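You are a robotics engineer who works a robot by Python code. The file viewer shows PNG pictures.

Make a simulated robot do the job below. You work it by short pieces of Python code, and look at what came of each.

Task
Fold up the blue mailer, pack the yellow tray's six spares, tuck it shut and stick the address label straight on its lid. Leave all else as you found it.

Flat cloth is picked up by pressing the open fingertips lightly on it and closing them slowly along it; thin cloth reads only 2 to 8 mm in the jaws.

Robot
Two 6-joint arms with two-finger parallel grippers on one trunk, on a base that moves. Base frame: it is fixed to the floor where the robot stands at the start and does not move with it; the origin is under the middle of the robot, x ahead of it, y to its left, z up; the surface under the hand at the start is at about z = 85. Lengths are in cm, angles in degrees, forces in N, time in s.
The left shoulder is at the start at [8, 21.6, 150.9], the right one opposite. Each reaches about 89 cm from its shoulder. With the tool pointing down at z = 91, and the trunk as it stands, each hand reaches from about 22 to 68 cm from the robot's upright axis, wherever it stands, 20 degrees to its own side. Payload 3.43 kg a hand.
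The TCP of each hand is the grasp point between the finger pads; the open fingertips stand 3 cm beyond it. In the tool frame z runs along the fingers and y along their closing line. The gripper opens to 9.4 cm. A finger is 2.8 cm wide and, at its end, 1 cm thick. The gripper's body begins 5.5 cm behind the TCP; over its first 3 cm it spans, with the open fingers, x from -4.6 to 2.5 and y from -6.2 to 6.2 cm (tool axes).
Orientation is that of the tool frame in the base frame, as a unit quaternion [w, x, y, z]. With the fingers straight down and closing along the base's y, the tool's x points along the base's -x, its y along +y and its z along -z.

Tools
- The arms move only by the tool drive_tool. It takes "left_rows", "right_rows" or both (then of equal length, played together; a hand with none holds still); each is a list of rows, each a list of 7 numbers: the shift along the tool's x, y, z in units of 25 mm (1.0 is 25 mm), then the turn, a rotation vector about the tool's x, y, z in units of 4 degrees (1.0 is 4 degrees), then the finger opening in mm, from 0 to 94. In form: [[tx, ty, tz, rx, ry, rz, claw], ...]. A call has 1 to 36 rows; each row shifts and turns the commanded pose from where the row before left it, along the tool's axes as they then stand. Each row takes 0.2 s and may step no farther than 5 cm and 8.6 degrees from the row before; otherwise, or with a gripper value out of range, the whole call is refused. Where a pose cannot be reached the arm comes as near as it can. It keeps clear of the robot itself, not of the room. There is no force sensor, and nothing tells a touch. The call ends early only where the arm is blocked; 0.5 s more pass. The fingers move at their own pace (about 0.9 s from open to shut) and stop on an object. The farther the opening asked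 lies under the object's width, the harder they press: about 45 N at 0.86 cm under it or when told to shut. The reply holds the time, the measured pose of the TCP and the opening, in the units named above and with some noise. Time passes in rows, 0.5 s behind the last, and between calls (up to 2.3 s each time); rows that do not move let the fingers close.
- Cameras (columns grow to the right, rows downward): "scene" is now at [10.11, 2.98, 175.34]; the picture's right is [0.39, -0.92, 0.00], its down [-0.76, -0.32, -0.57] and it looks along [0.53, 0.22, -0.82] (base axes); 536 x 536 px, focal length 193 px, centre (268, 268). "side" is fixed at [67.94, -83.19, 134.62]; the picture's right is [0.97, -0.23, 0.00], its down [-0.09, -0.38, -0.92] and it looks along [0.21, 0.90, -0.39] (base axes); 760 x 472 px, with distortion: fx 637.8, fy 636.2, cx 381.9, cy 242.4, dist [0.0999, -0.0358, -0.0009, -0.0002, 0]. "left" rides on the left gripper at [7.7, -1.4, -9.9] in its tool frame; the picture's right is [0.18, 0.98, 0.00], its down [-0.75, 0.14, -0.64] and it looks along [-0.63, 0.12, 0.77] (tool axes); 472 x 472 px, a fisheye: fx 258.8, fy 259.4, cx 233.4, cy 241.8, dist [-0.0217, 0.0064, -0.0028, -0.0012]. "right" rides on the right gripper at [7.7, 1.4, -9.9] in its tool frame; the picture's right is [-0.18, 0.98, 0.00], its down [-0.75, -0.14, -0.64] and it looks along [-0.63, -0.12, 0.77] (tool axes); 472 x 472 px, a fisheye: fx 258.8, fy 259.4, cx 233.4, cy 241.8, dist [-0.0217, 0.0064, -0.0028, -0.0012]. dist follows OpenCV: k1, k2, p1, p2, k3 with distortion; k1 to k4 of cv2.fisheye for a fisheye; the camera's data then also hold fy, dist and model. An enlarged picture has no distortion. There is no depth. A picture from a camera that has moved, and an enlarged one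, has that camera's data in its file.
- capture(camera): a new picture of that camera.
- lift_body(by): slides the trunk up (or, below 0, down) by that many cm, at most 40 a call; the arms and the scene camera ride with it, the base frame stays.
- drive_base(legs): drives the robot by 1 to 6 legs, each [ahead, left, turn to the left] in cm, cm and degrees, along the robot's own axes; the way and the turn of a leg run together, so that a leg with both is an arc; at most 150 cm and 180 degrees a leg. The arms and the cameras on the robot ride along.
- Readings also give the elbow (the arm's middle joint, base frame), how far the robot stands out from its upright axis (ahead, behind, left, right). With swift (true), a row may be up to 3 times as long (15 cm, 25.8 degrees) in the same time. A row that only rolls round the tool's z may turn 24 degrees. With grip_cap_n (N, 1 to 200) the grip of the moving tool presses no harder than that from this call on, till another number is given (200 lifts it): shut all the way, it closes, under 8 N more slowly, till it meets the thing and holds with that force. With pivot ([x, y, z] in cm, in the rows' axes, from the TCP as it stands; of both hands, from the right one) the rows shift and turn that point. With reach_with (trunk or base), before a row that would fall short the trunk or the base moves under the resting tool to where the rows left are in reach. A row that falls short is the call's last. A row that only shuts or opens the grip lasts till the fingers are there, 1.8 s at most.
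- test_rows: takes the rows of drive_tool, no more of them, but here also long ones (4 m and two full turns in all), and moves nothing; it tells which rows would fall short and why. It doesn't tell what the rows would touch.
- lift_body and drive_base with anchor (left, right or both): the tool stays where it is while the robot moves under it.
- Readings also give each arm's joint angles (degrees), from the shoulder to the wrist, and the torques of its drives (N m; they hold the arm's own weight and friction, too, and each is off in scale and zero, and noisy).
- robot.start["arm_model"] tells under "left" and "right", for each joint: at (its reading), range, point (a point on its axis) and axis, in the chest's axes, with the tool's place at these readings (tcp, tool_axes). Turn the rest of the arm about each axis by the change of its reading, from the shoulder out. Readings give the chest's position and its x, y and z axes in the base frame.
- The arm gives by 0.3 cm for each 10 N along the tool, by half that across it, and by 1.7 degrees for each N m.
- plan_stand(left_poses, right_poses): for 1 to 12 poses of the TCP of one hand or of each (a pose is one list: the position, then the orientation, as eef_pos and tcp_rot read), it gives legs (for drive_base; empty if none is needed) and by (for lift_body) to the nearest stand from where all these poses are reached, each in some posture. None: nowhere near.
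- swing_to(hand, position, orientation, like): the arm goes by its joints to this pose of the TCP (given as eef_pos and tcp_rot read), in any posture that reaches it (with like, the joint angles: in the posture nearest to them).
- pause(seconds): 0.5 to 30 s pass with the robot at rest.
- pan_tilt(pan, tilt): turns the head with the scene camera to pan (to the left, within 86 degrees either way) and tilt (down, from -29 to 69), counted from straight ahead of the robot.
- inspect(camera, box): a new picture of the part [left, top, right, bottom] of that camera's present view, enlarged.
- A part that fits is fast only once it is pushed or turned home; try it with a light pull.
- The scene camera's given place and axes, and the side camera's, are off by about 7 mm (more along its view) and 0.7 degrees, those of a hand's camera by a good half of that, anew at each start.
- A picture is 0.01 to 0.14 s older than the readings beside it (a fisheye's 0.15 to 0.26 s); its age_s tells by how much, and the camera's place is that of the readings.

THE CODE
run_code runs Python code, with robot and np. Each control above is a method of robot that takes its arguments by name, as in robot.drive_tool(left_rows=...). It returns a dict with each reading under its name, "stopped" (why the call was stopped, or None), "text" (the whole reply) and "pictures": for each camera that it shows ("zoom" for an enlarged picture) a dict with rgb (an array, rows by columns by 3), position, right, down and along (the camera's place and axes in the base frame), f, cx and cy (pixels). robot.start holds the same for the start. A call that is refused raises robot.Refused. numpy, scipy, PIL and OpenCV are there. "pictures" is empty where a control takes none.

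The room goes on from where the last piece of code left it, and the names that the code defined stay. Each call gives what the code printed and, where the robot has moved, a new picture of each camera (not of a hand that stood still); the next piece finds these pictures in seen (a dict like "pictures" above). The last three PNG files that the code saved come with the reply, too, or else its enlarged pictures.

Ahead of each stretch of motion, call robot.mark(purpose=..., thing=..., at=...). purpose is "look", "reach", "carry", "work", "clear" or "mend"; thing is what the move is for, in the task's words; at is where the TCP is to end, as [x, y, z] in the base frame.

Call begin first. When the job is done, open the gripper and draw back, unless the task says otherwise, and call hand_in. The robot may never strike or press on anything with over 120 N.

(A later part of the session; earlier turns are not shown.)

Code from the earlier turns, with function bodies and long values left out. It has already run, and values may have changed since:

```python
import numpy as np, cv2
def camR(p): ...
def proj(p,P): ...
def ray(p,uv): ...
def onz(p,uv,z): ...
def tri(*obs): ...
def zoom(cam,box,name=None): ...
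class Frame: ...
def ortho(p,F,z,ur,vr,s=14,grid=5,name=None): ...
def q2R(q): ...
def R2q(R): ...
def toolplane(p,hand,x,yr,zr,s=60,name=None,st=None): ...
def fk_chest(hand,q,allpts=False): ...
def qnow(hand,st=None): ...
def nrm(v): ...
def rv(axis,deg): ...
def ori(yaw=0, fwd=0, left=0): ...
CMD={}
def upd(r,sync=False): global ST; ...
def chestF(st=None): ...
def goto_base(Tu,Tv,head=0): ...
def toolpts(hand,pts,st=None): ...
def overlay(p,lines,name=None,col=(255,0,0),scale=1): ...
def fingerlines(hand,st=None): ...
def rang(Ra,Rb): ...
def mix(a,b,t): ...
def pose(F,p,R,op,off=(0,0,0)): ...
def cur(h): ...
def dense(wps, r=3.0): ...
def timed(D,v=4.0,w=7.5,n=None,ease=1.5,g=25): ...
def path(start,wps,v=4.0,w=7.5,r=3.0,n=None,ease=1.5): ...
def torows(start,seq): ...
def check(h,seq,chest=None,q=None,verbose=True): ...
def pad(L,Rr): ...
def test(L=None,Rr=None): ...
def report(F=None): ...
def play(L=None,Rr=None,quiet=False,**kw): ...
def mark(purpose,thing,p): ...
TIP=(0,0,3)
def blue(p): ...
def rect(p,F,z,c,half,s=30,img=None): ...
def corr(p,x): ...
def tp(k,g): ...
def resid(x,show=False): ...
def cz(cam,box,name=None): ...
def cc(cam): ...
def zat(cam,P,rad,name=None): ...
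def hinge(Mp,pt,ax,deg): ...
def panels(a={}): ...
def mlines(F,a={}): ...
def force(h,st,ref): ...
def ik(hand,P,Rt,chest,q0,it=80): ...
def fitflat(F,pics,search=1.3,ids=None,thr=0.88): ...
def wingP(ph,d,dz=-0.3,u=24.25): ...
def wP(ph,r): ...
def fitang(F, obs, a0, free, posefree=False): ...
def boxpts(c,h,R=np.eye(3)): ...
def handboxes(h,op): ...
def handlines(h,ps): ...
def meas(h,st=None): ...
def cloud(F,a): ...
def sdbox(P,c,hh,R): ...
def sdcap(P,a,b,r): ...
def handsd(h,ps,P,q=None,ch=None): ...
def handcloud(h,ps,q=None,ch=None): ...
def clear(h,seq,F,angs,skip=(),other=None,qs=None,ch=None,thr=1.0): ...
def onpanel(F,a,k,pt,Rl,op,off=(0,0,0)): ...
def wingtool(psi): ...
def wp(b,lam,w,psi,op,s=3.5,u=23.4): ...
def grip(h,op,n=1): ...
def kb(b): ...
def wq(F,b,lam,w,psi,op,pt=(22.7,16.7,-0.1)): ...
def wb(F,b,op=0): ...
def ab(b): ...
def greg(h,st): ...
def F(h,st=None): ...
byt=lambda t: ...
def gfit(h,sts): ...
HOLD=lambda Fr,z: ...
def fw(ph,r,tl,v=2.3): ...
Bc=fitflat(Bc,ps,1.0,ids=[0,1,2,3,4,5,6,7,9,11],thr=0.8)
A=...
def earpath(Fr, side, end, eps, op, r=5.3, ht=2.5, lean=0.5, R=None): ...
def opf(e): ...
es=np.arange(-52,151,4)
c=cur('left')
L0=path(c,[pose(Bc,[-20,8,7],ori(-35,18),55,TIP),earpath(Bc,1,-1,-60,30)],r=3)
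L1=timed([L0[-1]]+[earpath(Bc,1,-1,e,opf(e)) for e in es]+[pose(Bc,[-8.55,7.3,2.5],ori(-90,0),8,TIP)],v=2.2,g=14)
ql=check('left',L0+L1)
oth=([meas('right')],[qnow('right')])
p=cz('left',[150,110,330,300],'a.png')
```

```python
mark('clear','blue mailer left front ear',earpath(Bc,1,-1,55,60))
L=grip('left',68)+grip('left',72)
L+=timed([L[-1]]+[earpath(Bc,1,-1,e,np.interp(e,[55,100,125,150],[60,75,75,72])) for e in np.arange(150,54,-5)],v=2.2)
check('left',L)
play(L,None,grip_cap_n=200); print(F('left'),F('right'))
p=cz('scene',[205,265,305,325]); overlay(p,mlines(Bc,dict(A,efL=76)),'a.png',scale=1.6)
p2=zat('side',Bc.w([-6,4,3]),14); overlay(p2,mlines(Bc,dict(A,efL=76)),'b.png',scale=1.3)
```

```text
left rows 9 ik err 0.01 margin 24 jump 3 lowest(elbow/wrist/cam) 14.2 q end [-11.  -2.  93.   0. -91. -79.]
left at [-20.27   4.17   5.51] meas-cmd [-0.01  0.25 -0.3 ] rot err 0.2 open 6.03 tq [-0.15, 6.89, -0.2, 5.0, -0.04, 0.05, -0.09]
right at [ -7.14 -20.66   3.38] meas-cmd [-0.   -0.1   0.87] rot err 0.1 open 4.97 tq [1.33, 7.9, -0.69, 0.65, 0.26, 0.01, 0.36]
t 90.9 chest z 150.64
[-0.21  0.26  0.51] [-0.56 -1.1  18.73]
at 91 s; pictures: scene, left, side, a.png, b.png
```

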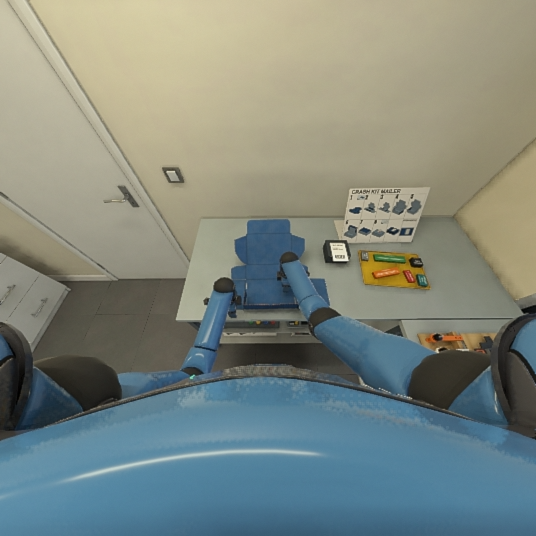

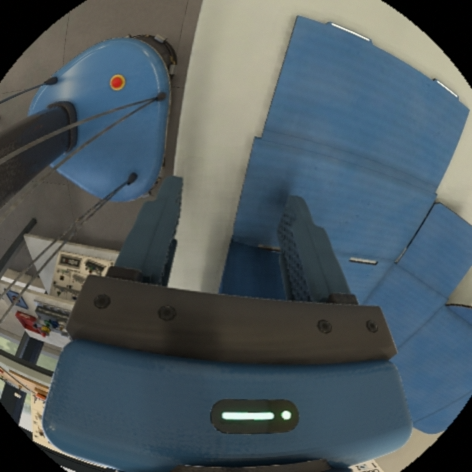

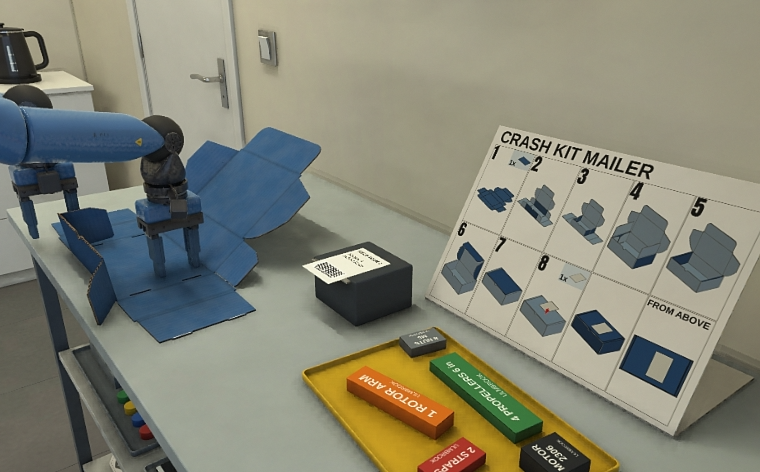

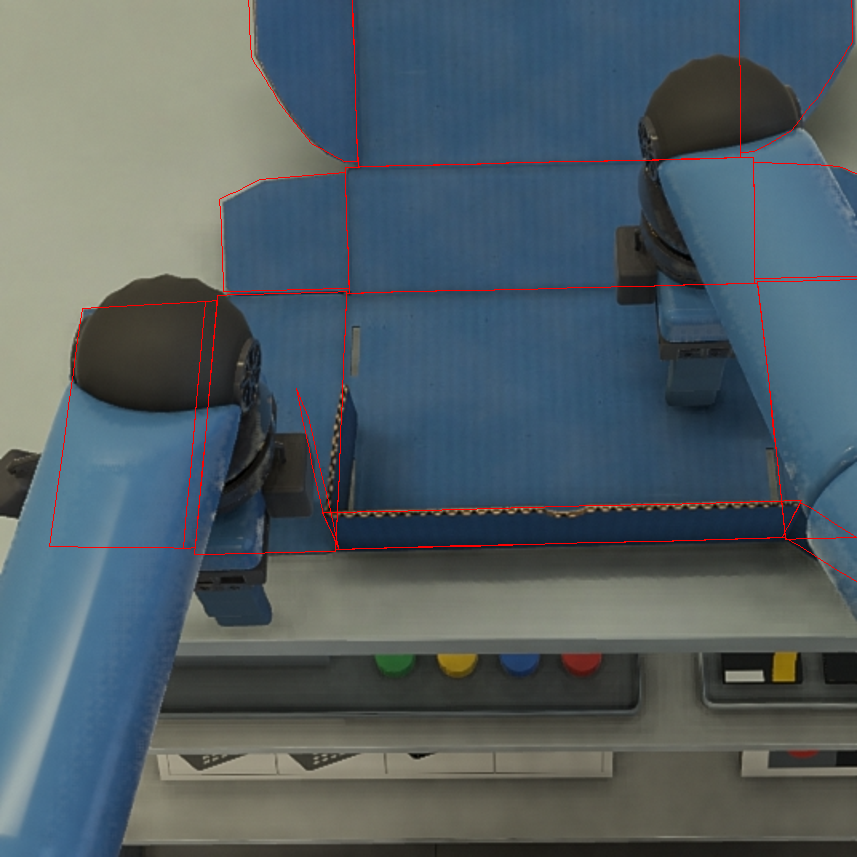

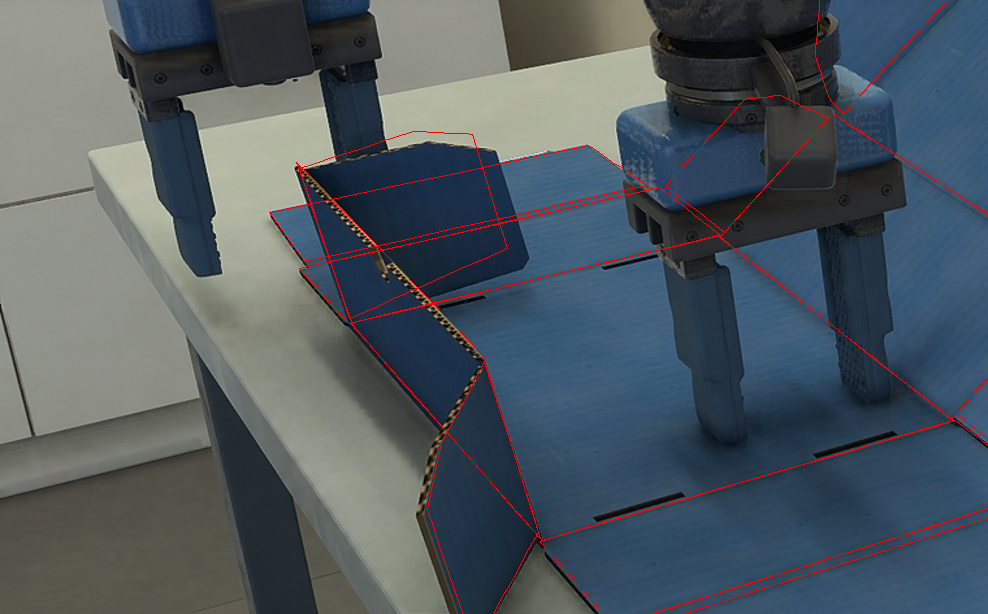

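```python
A['efL']=92
def backear(Fr,side,beta,eps,r,lean,op,hp=4.0,dn=0.0,fw=0):
    e=np.radians(eps); o=np.array([np.sin(e),-np.cos(e)])*0.2
    pt=[8.2+hp,side*(12.5+r*np.cos(e)+o[0]),-0.15+r*np.sin(e)+o[1]+dn]
    return onpanel(Fr,{'b':beta},'b',pt,ori(0,fw,-side*lean),op,(0,side*(op/20+0.05),3))
def bepath(Fr,side,beta):
    es=np.arange(-6,171,4)
    return [backear(Fr,side,beta,e,np.interp(e,[-8,10,45,170],[7.2,6.4,5.4,5.2]),np.interp(e,[0,30,110,170],[40,40,8,4]),40,dn=np.interp(e,[110,170],[0,-0.9])) for e in es]
c=cur('left')
pre=backear(Bc,1,38,-7,9.0,40,40)
L0=path(c,[pose(Bc,[-3,23,6],ori(-55,14,-12),50,TIP),(pre[0]-pre[1][:,2]*3.5,pre[1],40),pre],r=3)
L1=timed([L0[-1]]+bepath(Bc,1,38),v=2.0)
ql=check('left',L0+L1)
clear('left',L0,Bc,A,other=oth,qs=ql,thr=1.5)
clear('left',L1,Bc,A,skip=('ebL','b'),other=oth,qs=ql[len(L0):],thr=1.5)
test(L0+L1,None)
```

```text
left rows 28 ik err 0.01 margin 24 jump 14 lowest(elbow/wrist/cam) 3.7 q end [-22.  15.  63. -15. -42.  29.]
left clearance {'bench': (0.3, 14), 'other hand': (18.4, 0), ('ebL', 'tip-'): (1.2, 14)}
left clearance {'bench': (0.4, 0), 'other hand': (3.8, 12)}
every row is in reach
at 91 s; pictures: scene, side
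```

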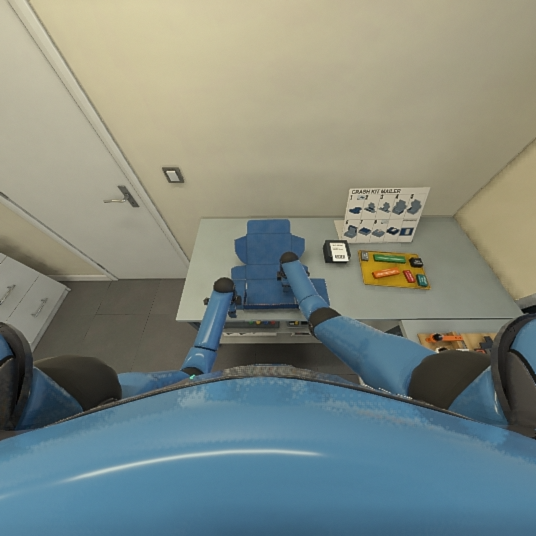

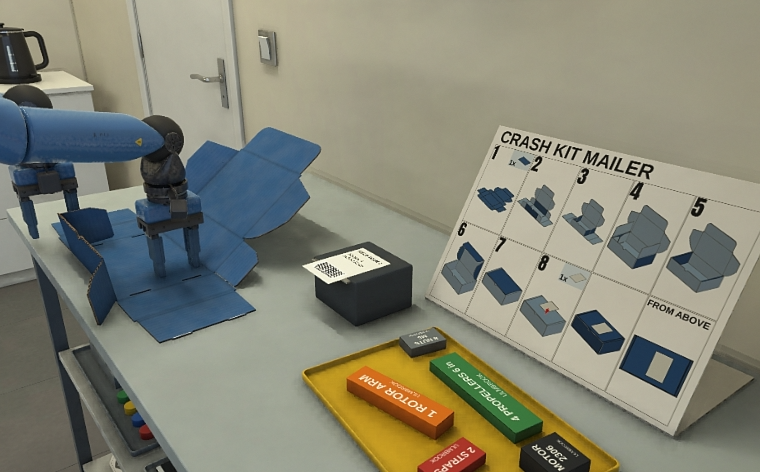

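```python
def sync(h,frac=1.0):
    m=meas(h); a=mix((CMD[h][0],CMD[h][1],0),m,frac); CMD[h]=(a[0],a[1])
sync('left',0.8)
def bepath(Fr,side,beta):
    es=np.arange(-6,171,4)
    return [backear(Fr,side,beta,e,np.interp(e,[-8,10,45,170],[7.2,6.4,5.4,5.2]),np.interp(e,[0,30,110,170],[40,40,8,4]),40,hp=np.interp(e,[20,120],[4.4,3.8]),dn=np.interp(e,[110,170],[0,-0.9])) for e in es]
pre=backear(Bc,1,38,-6,9.0,40,40,hp=4.4)
L0=path(cur('left'),[pose(Bc,[-3,23,6],ori(-55,14,-12),50,TIP),(pre[0]-pre[1][:,2]*3.5,pre[1],40),pre],r=3)
L1=timed([L0[-1]]+bepath(Bc,1,38),v=1.8)
mark('reach','blue mailer left back ear',L0[-1]); play(L0,None)
pp=cz('left',[160,60,380,280]); overlay(pp,mlines(Bc,A),'b.png',scale=1.5)
```

```text
left at [-1.03  9.1   4.92] meas-cmd [-0.05  0.07  0.07] rot err 0.4 open 4.03 tq [-0.01, 12.15, 0.12, 5.07, 1.05, -0.28, -0.08]
right at [ -7.14 -20.66   3.37] meas-cmd [-0.   -0.1   0.86] rot err 0.1 open 4.97 tq [1.13, 7.78, -0.88, 0.41, 0.32, 0.05, 0.32]
t 94.7 chest z 150.93
at 95 s; pictures: scene, left, side, b.png
```

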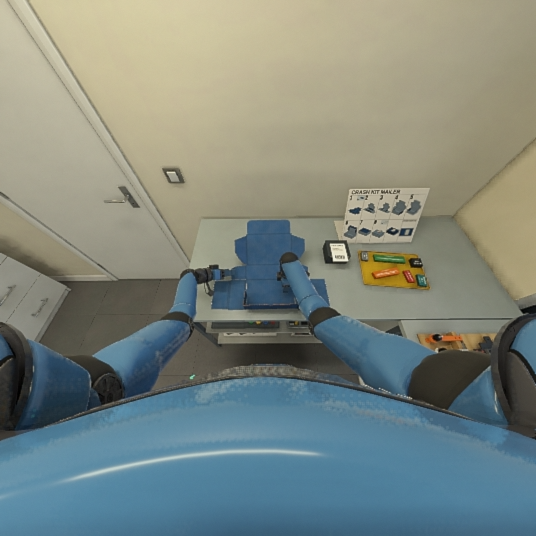

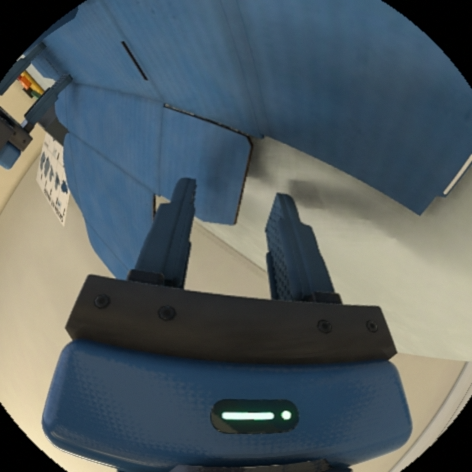

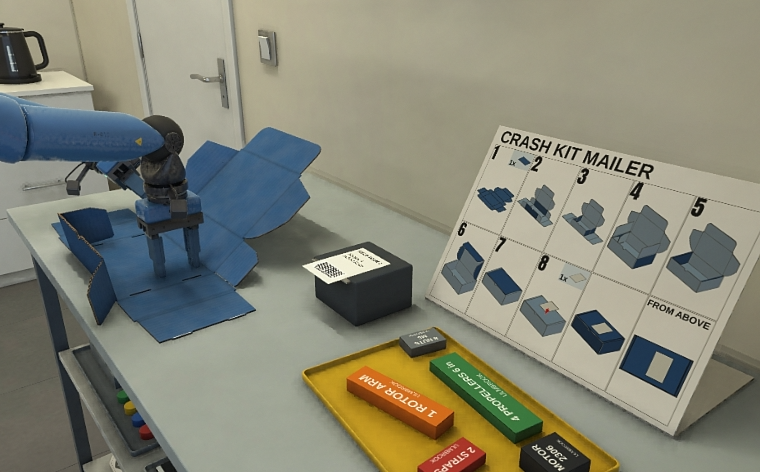

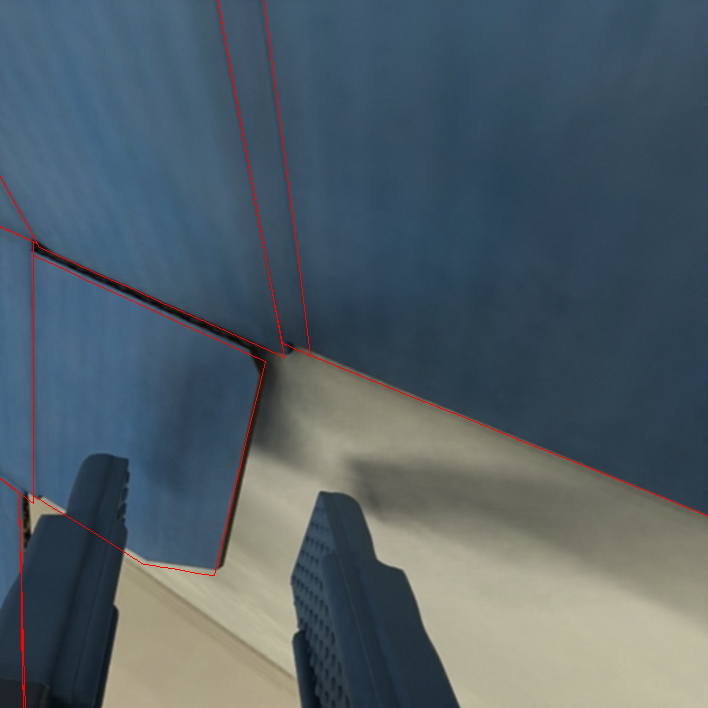

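```python
mark('work','blue mailer left back ear',L1[-1]); play(L1,None); print(F('left'),F('right'))
pp=cz('left',[130,70,330,270]); overlay(pp,mlines(Bc,dict(A,ebL=170,b=28)),'a.png',scale=1.5)
p2=zat('side',Bc.w([12,0,4]),16); overlay(p2,mlines(Bc,dict(A,ebL=170,b=28)),'b.png',scale=1.3)
```

```text
left at [-1.63 -7.37  5.26] meas-cmd [ 0.09 -0.16  0.1 ] rot err 0.3 open 4.03 tq [-0.42, 10.99, -0.36, 5.38, -0.04, 0.88, -0.07]
right at [ -7.13 -20.66   3.37] meas-cmd [ 0.01 -0.11  0.86] rot err 0.1 open 4.97 tq [1.03, 8.32, -0.92, -0.08, 0.39, 0.0, 0.26]
t 97.7 chest z 150.93
[0.02 1.11 1.06] [-0.61 -1.74 19.71]
at 98 s; pictures: scene, left, side, a.png, b.png
```

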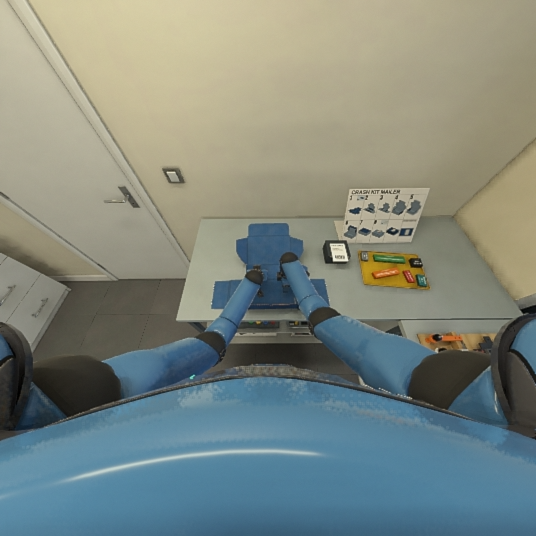

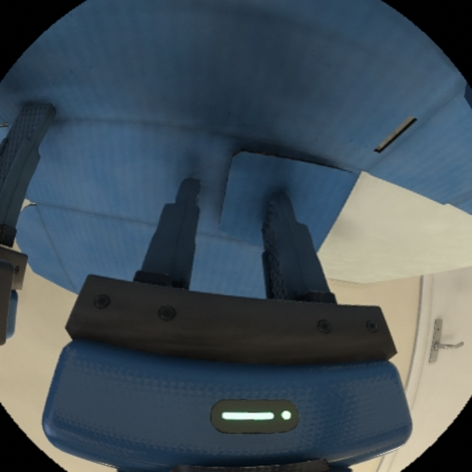

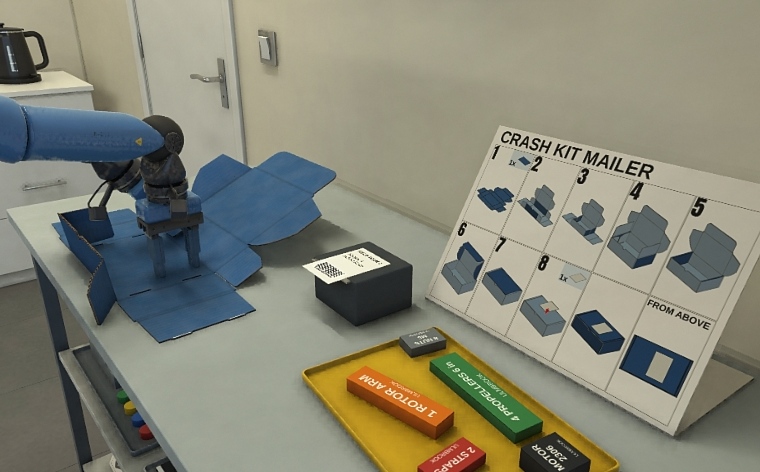

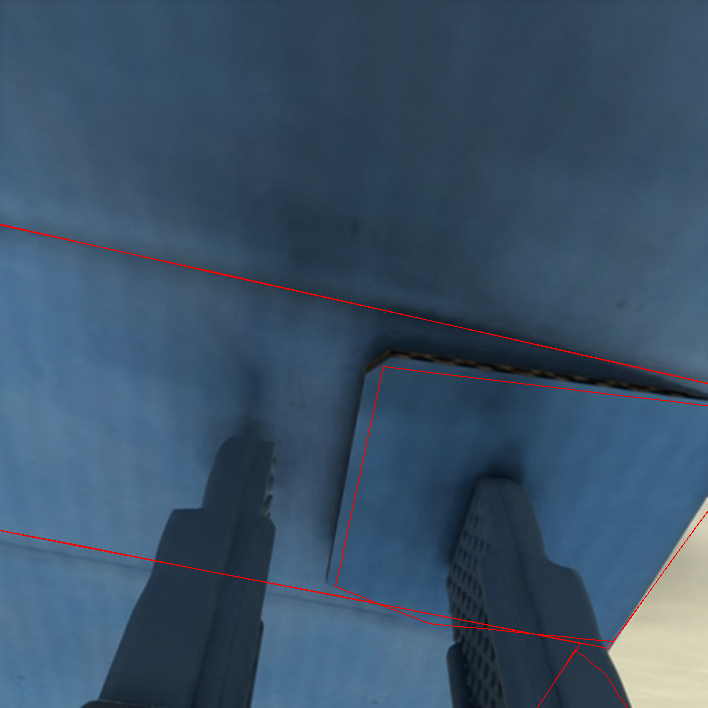

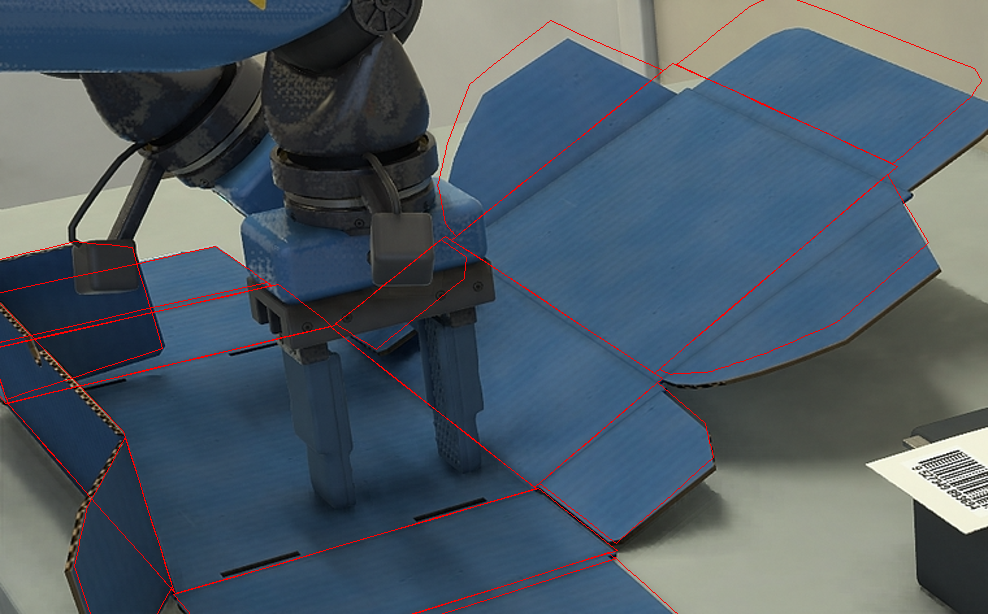

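```python
bp=bepath(Bc,1,38); back=bp[::-1][:23]
L=timed([cur('left')]+back,v=2.2)
e=L[-1]
HL_=lambda Fr,z:pose(Fr,[-0.3,6.3,z],ori(-90,0),50,TIP)
A2=dict(A,ebL=92,b=36)
L+=path(e,[(e[0]-e[1][:,2]*4,e[1],44),pose(Bc,[1.5,7,11.5],ori(-55,12),50,TIP),HL_(Bc,6),HL_(Bc,0.4)],r=2.5,v=3)
ql=check('left',L); clear('left',L[7:],Bc,A2,skip=('base',),other=oth,qs=ql[7:],thr=1.5)
mark('clear','blue mailer left back ear',L[6]); play(L[:7],None,quiet=True)
p=cz('scene',[215,235,315,325]); overlay(p,mlines(Bc,A2),'a.png',scale=1.6)
p2=zat('side',Bc.w([12,0,4]),16); overlay(p2,mlines(Bc,A2),'b.png',scale=1.3)
Lrest=L[7:]
```

```text
left rows 23 ik err 0.01 margin 23 jump 14 lowest(elbow/wrist/cam) 6.3 q end [-22.  19.  62.   0. -81. -68.]
left clearance {'bench': (0.7, 15), 'other hand': (4.7, 14)}
at 100 s; pictures: scene, left, side, a.png, b.png
```

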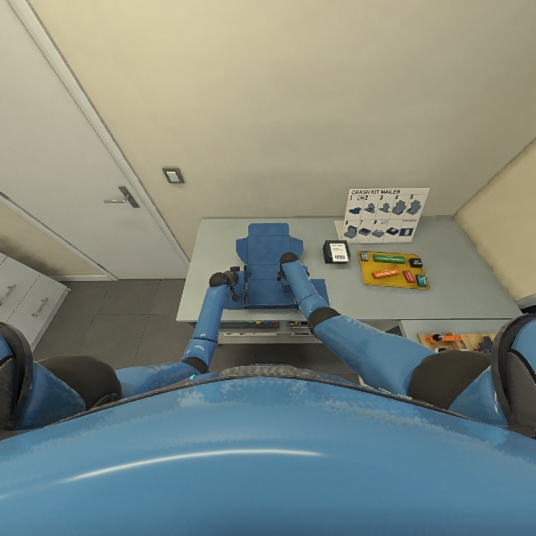

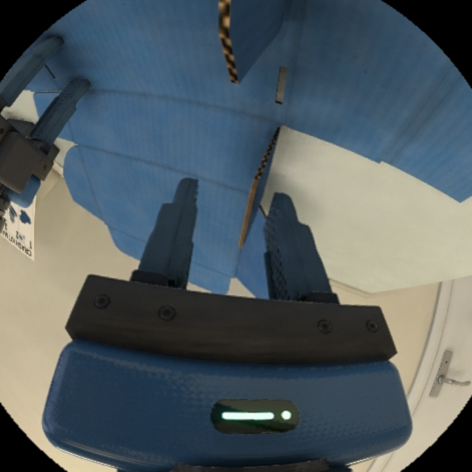

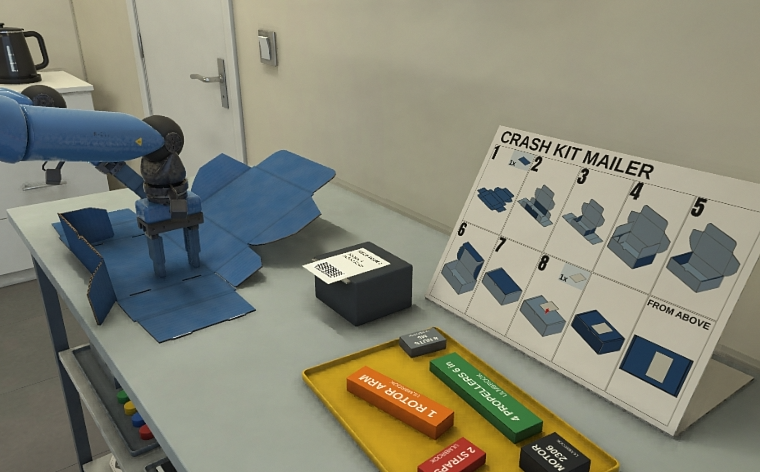

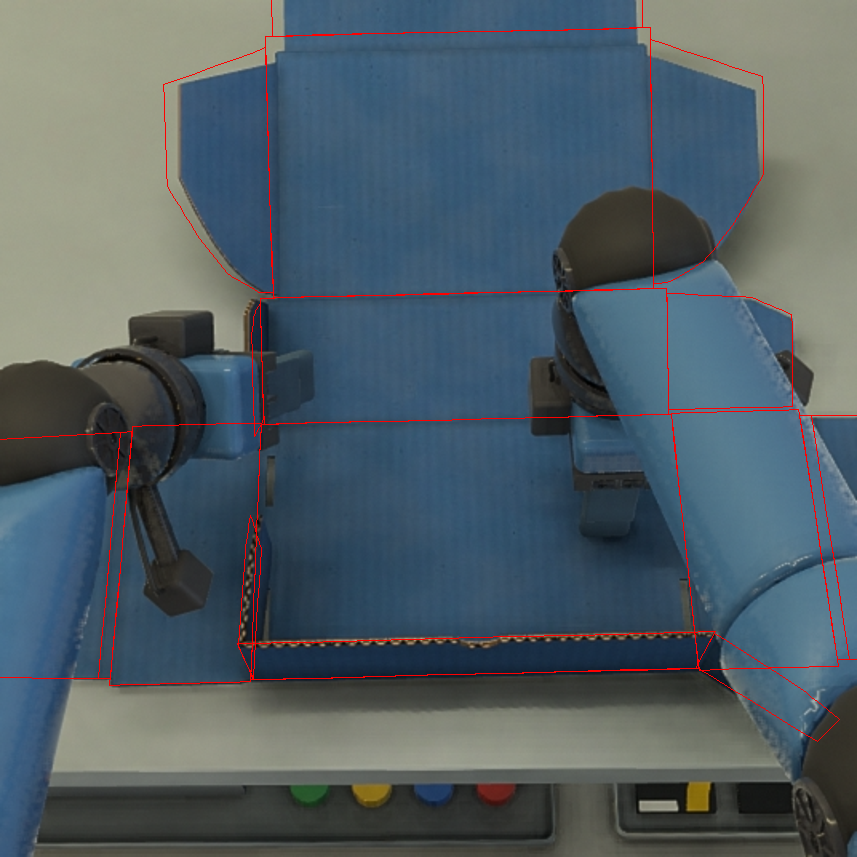

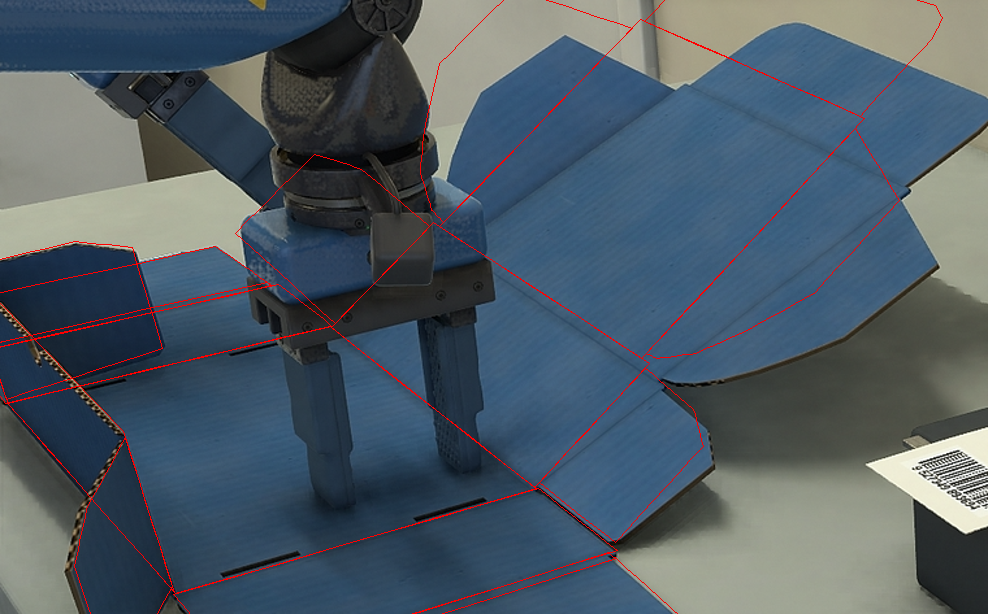

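```python
s=1/1.3
A,_=fitang(Bc,[(p2,'lid',(31.9,-11.7),np.array((906,189))*s),(p2,'b',(16,-12.5),np.array((662,388))*s),(p2,'b',(14.2,-20.2),np.array((714,466))*s),(p2,'wR',(28.8,-18.55),np.array((936,265))*s),(p2,'wL',(28.8,18.55),np.array((565,36))*s)],dict(A,b=25,ebL=92),['b','lid'])
pp=cz('left',[190,90,340,270]); overlay(pp,mlines(Bc,A),'a.png',scale=1.5)
PC=(0,0,1.5)
def earpin(Fr,beta,tilt,op,s=5.3,hp=2.75):
    b=np.radians(beta); return pose(Fr,[8.2+hp*np.cos(b)-s*np.sin(b),12.38,-0.15+hp*np.sin(b)+s*np.cos(b)],ori(0,tilt),op,PC)
b0=A['b']
L0=path(cur('left'),[earpin(Bc,b0,42,30)],v=2)
ql=check('left',L0); clear('left',L0,Bc,A,other=oth,qs=ql,thr=1.2)
bs=np.linspace(b0,87,14); tl=lambda b:max(15,42-(b-b0))
sq=[earpin(Bc,b,tl(b),3) for b in bs]; an=[dict(A,b=b) for b in bs]
HR_=lambda Fr,z:pose(Fr,[-0.3,-1.5,z],ori(90,0),50,TIP)
qr=check('right',[HR_(Bc,0)]); ql=check('left',sq); clear('left',sq,Bc,an,skip=('ebL',),other=([HR_(Bc,0)],qr),qs=ql,thr=1.5); clear('right',[HR_(Bc,0)]*14,Bc,an,skip=('base',),thr=2.5)
```

```text
{'b': 24.1, 'lid': 0.5, 'wL': 35.0, 'f': 83.8, 'efR': -34.4, 'efL': 92.0, 'ebL': 92.0} T [-10.87 -12.93   0.31] 25.4 res [ 0.18 -0.04  0.26 -0.08  0.15 -0.09  0.17 -0.11 -0.02  0.02]
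left rows 5 ik err 0.01 margin 61 jump 11 lowest(elbow/wrist/cam) 6.8 q end [-16.   6.  77. -17. -43.  26.]
left clearance {'bench': (4.1, 4), 'other hand': (10.1, 4), ('f', 'cam'): (0.9, 4), ('efL', 'cam'): (0.2, 4)}
right rows 1 ik err 0.00 margin 36 jump 9 lowest(elbow/wrist/cam) 11.7 q end [-23.  21.  59.  -0. -79. -68.]
left rows 14 ik err 0.00 margin 42 jump 36 lowest(elbow/wrist/cam) 6.8 q end [-15.  11.  74.  -4. -70.  17.]
left clearance {('f', 'cam'): (0.9, 0), ('efL', 'cam'): (0.2, 0), ('efL', 'stalk'): (1.5, 0), 'bench': (1.4, 13), 'other hand': (3.8, 13), ('base', 'tip+'): (1.1, 13), ('base', 'tip-'): (1.1, 13), ('sL', 'tip+'): (1.1, 13), ('efL', 'fin+'): (1.4, 13), ('efL', 'fin-'): (1.4, 13), ('sL', 'tip-'): (1.2, 13)}
right clearance {'bench': (0.3, 0)}
at 100 s; pictures: a.png
```

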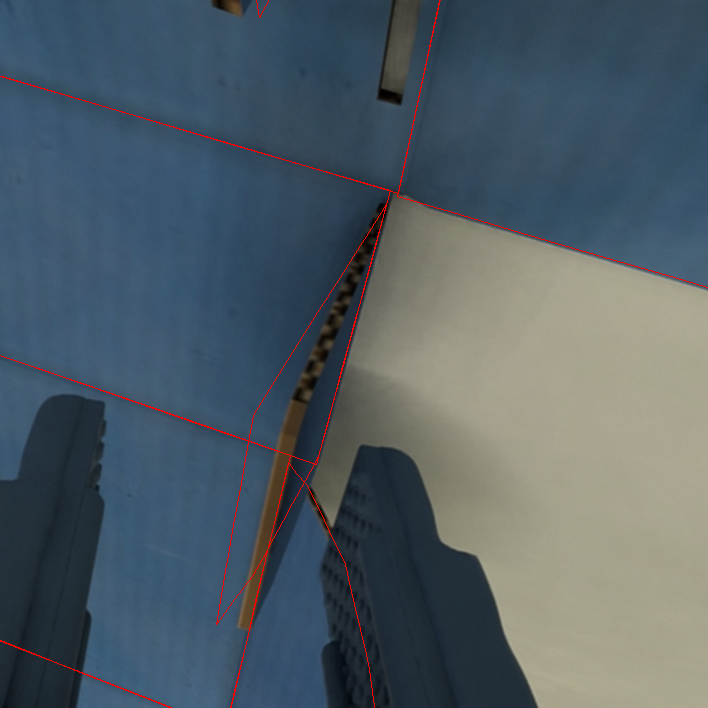

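```python
PC=(0,0,0.4)
def earpin(Fr,beta,tilt,op,s=5.5,hp=3.45):
    b=np.radians(beta); return pose(Fr,[8.2+hp*np.cos(b)-s*np.sin(b),12.45,-0.15+hp*np.sin(b)+s*np.cos(b)],ori(0,tilt),op,PC)
A['ebL']=87; A['b']=24; A['lid']=0
L0=path(cur('left'),[earpin(Bc,24,-3,26)],v=2)
ql=check('left',L0); clear('left',L0,Bc,A,other=oth,qs=ql,thr=1.2)
bs=np.linspace(24,87,14); tl=lambda b:min(22,b-27)
sq=[earpin(Bc,b,tl(b),3) for b in bs]; an=[dict(A,b=b) for b in bs]
qr=check('right',[HR_(Bc,0)]); ql=check('left',sq); clear('left',sq,Bc,an,skip=('ebL',),other=([HR_(Bc,0)],qr),qs=ql,thr=1.5)
test(L0,None)
mark('reach','blue mailer left back ear',L0[-1]); play(L0,None)
pp=cz('left',[170,90,330,270]); overlay(pp,mlines(Bc,A),'a.png',scale=1.5)
```

```text
left rows 8 ik err 0.01 margin 26 jump 12 lowest(elbow/wrist/cam) 11.1 q end [-11.  36.  39.   1. -79.  12.]
left clearance {('ebL', 'tip+'): (0.7, 0), 'bench': (3.9, 7), 'other hand': (10.3, 7), ('ebL', 'fin+'): (0.6, 7)}
right rows 1 ik err 0.00 margin 36 jump 9 lowest(elbow/wrist/cam) 11.7 q end [-23.  21.  59.  -0. -79. -68.]
left rows 14 ik err 0.01 margin 26 jump 48 lowest(elbow/wrist/cam) 8.5 q end [-16.   8.  76.  -7. -63.  19.]
left clearance {'bench': (1.0, 13), 'other hand': (3.8, 6), ('base', 'tip+'): (0.6, 13), ('sL', 'tip+'): (0.7, 13), ('base', 'tip-'): (0.7, 13), ('efL', 'rail'): (1.0, 13), ('efL', 'fin+'): (0.9, 13), ('efL', 'fin-'): (0.9, 13), ('sL', 'tip-'): (0.8, 13), ('f', 'cam'): (1.1, 13), ('efL', 'cam'): (1.4, 13)}
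every row is in reach
left at [-1.91 -0.33  6.99] meas-cmd [0.02 0.   0.01] rot err 0.2 open 2.64 tq [0.43, 15.67, 0.22, 4.47, 0.11, -0.03, -0.06]
right at [ -7.12 -20.67   3.37] meas-cmd [ 0.02 -0.11  0.86] rot err 0.1 open 4.97 tq [1.05, 8.0, -0.93, 0.01, 0.3, 0.09, 0.24]
t 102.2 chest z 150.93
at 102 s; pictures: scene, left, side, a.png
```

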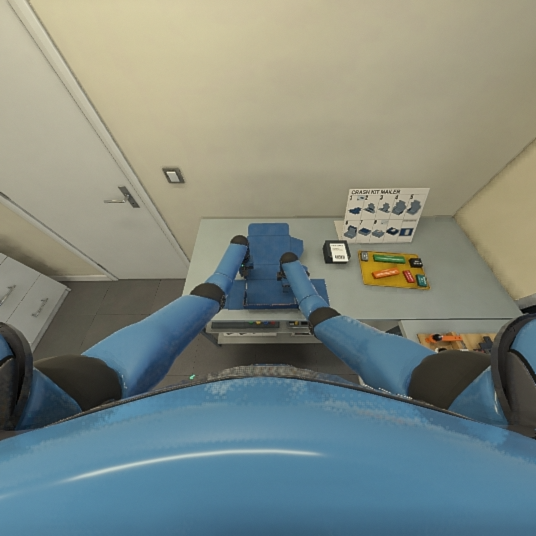

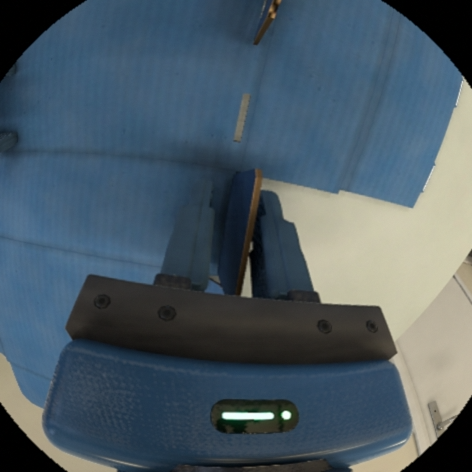

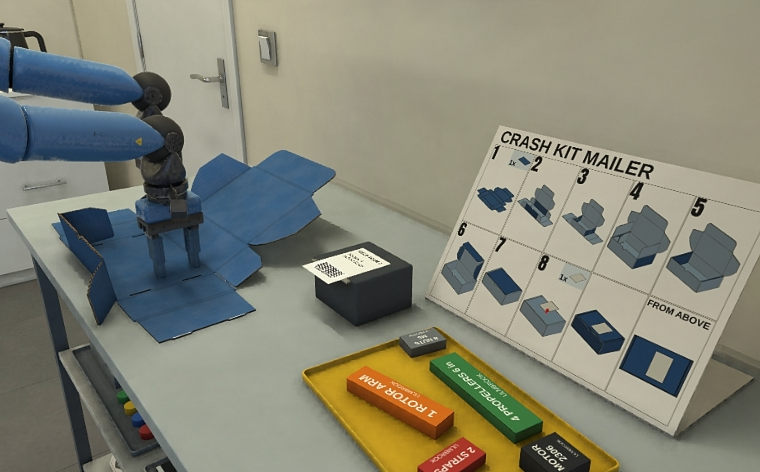

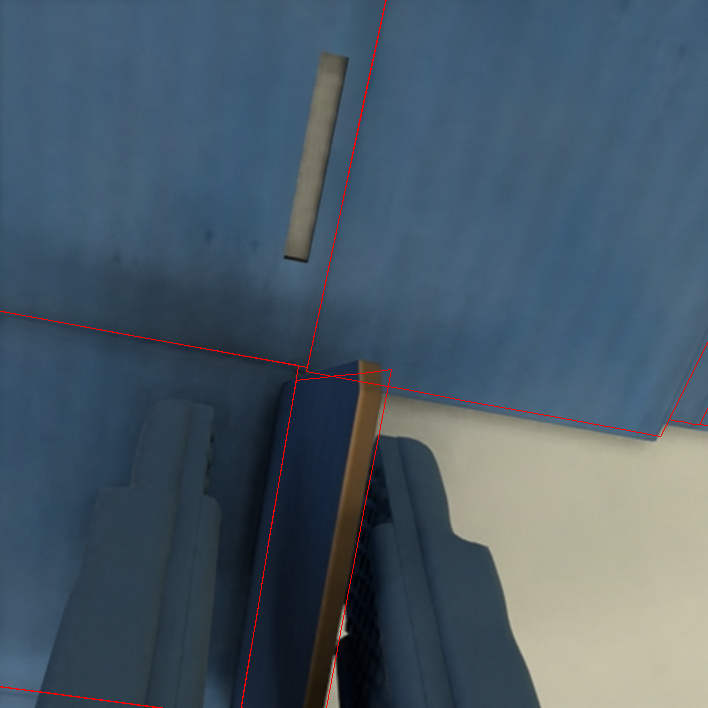

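```python
def hinge(Mp,pt,ax,deg):
    pt=np.array(pt,float)+[0,0,-0.15]
    M=np.eye(4); M[:3,:3]=rv(ax,deg); M[:3,3]=pt-M[:3,:3]@pt; return Mp@M
mark('work','blue mailer back wall',earpin(Bc,49,22,0))
play(grip('left',0),None,grip_cap_n=40)
c=cur('right')
Rr=path(c,[(c[0]+[0,0,1.6],c[1],50),HR_(Bc,0.9),HR_(Bc,0.3)],v=1.8,r=0.8); Rr+=path(Rr[-1],[HR_(Bc,-0.85)],v=0.6,ease=1)
L=timed([cur('left')]+[earpin(Bc,b,tl(b),0) for b in np.arange(26,50,1)],v=1.5,w=5,n=len(Rr)-3)
play(L,Rr); print(F('left'),F('right'))
p2=zat('side',Bc.w([8,0,8]),20); overlay(p2,mlines(Bc,dict(A,b=49,ebL=90)),'b.png',scale=1.3)
```

```text
left at [-2.07 -0.42  6.99] meas-cmd [-0.14 -0.09  0.01] rot err 0.2 open 0.64 tq [0.39, 16.67, -0.26, 4.78, -0.11, 0.28, -0.13]
right at [ -7.12 -20.67   3.38] meas-cmd [ 0.02 -0.11  0.87] rot err 0.1 open 4.97 tq [1.0, 8.1, -0.83, -0.03, 0.34, -0.01, 0.27]
t 103.4 chest z 150.93
left at [-4.77 -0.38  6.76] meas-cmd [0.14 0.   0.02] rot err 0.2 open 0.62 tq [-0.3, 9.37, -0.21, 5.24, 0.15, -0.08, -0.15]
right at [-11.22 -14.5    3.2 ] meas-cmd [-0.08 -0.07  0.74] rot err 0.3 open 4.96 tq [0.32, 8.96, -0.91, 1.24, 0.37, 0.61, 0.22]
t 105.6 chest z 151.0
[ 3.66  0.27 -1.37] [-2.38 -3.54 19.18]
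at 106 s; pictures: scene, right, left, side, b.png
```

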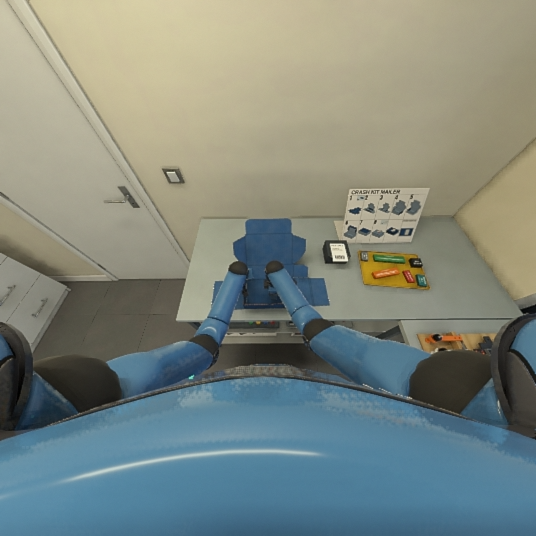

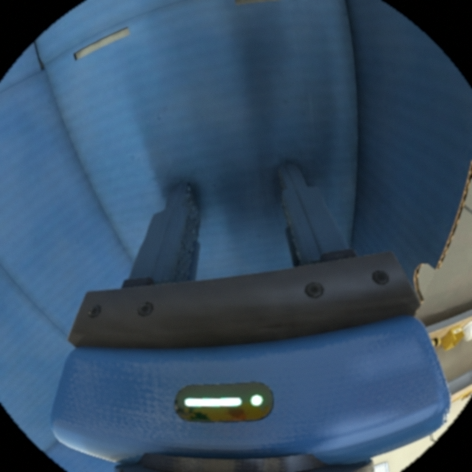

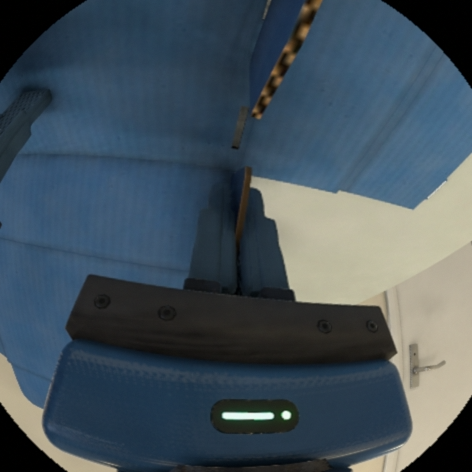

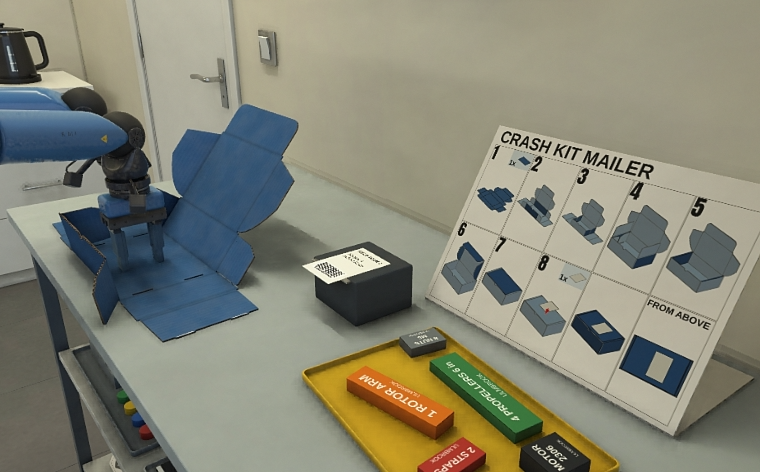

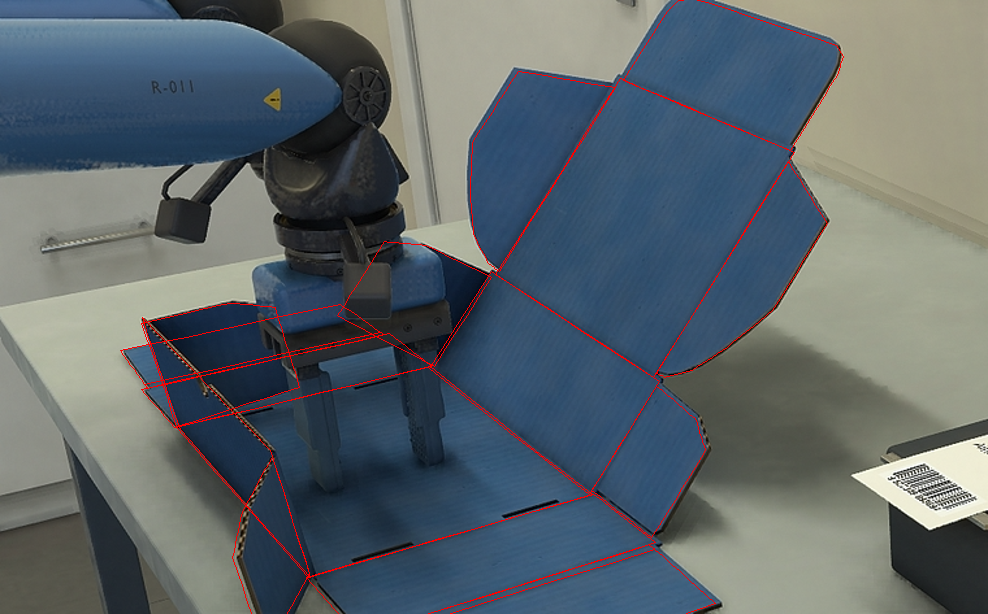

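```python
L=[cur('left')]+timed([cur('left')]+[earpin(Bc,b,22,0) for b in np.arange(50,86,1)],v=0.8,w=5)
mark('work','blue mailer back wall',L[-1])
play(L,None,grip_cap_n=10); print(F('left'),F('right'))
p2=zat('side',Bc.w([4,0,12]),24); overlay(p2,mlines(Bc,dict(A,b=85,ebL=90)),'b.png',scale=1.4)
print(Bc.l(toolpts('left',[1.4,0,3])))
```

```text
left at [-8.14 -0.37  4.85] meas-cmd [0.06 0.06 0.41] rot err 0.7 open 0.75 tq [-1.25, 6.55, 0.43, 3.58, 0.72, -0.19, -0.17]
right at [-11.37 -14.5    3.32] meas-cmd [-0.22 -0.07  0.86] rot err 0.1 open 4.94 tq [0.67, 9.53, -0.86, 1.69, 0.5, 0.52, 0.21]
t 107.5 chest z 150.85
[2.99 2.61 3.52] [-2.05 -3.27 17.33]
[ 2.79 12.51  1.23]
at 108 s; pictures: scene, left, side, b.png
```

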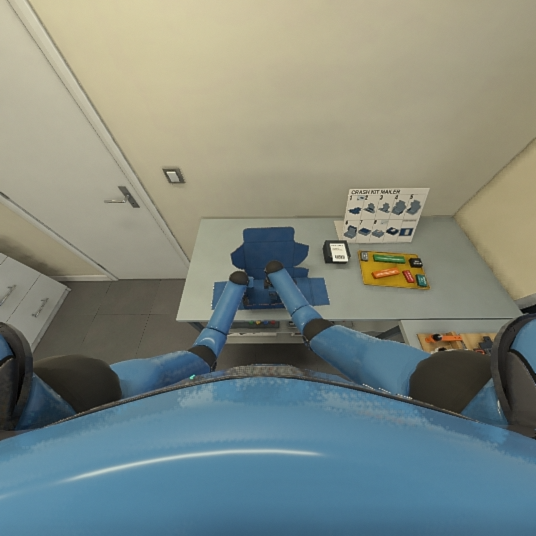

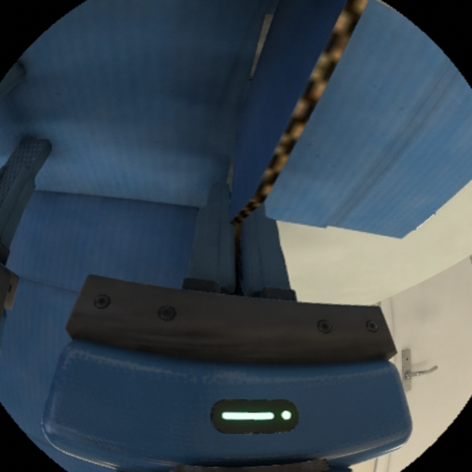

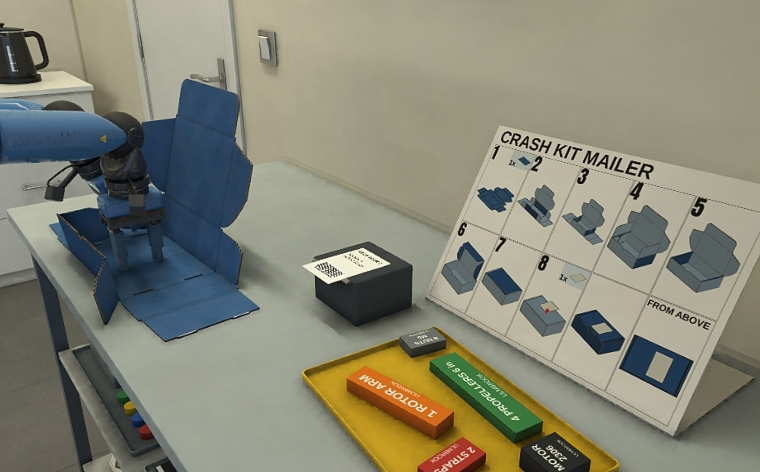

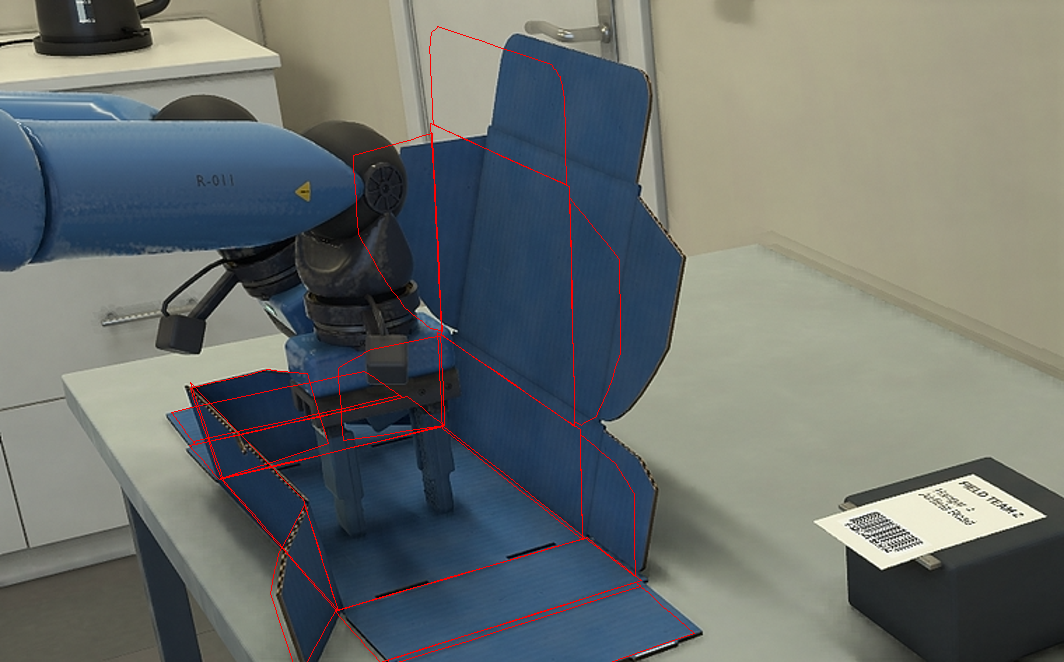

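```python
s=1/1.4
ps=[cz('scene',[195,255,345,345]),cz('side',[20,195,280,360]),cc('right')]
Bc=fitflat(Bc,ps,1.0,ids=[0,1,2,3,4,5,6,7,9,11],thr=0.8)
A,_=fitang(Bc,[(p2,'lid',(31.9,-11.7),np.array((638,186))*s),(p2,'b',(16,-12.5),np.array((603,427))*s),(p2,'b',(14.2,-20.2),np.array((654,487))*s),(p2,'wR',(28.8,-18.55),np.array((682,255))*s),(p2,'wL',(28.8,18.55),np.array((401,149))*s),(p2,'f',(-16,-12.5),np.array((307,503))*s),(p2,'f',(-16,12.5),np.array((187,384))*s)],dict(A,b=75,ebL=90),['b','lid','f'])
overlay(p2,mlines(Bc,A),'a.png',scale=1.4)
print(Bc.l(toolpts('left',[1.4,0,3])))
clear('left',[meas('left')],Bc,A,skip=('ebL',),thr=1.5)
pp=cz('left',[150,100,330,280]); overlay(pp,mlines(Bc,A),'b.png',scale=1.5)
```

```text
n 11 median res 0.04 centre T [-10.7  -12.98   0.31] heading 26.53
{'b': 75.8, 'lid': -2.0, 'wL': 35.0, 'f': 81.9, 'efR': -34.4, 'efL': 92.0, 'ebL': 90.0} T [-10.7  -12.98   0.31] 26.5 res [-0.04 -0.   -0.02 -0.08  0.08  0.11 -0.02  0.1   0.03 -0.17  0.02 -0.17 -0.04  0.07]
[ 2.87 12.51  1.23]
left clearance {('base', 'tip+'): (1.3, 0), ('base', 'tip-'): (1.2, 0), ('efL', 'fin-'): (1.5, 0), ('sL', 'tip+'): (1.2, 0), ('sL', 'tip-'): (1.4, 0), 'bench': (1.5, 0)}
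at 108 s; pictures: a.png, b.png
```

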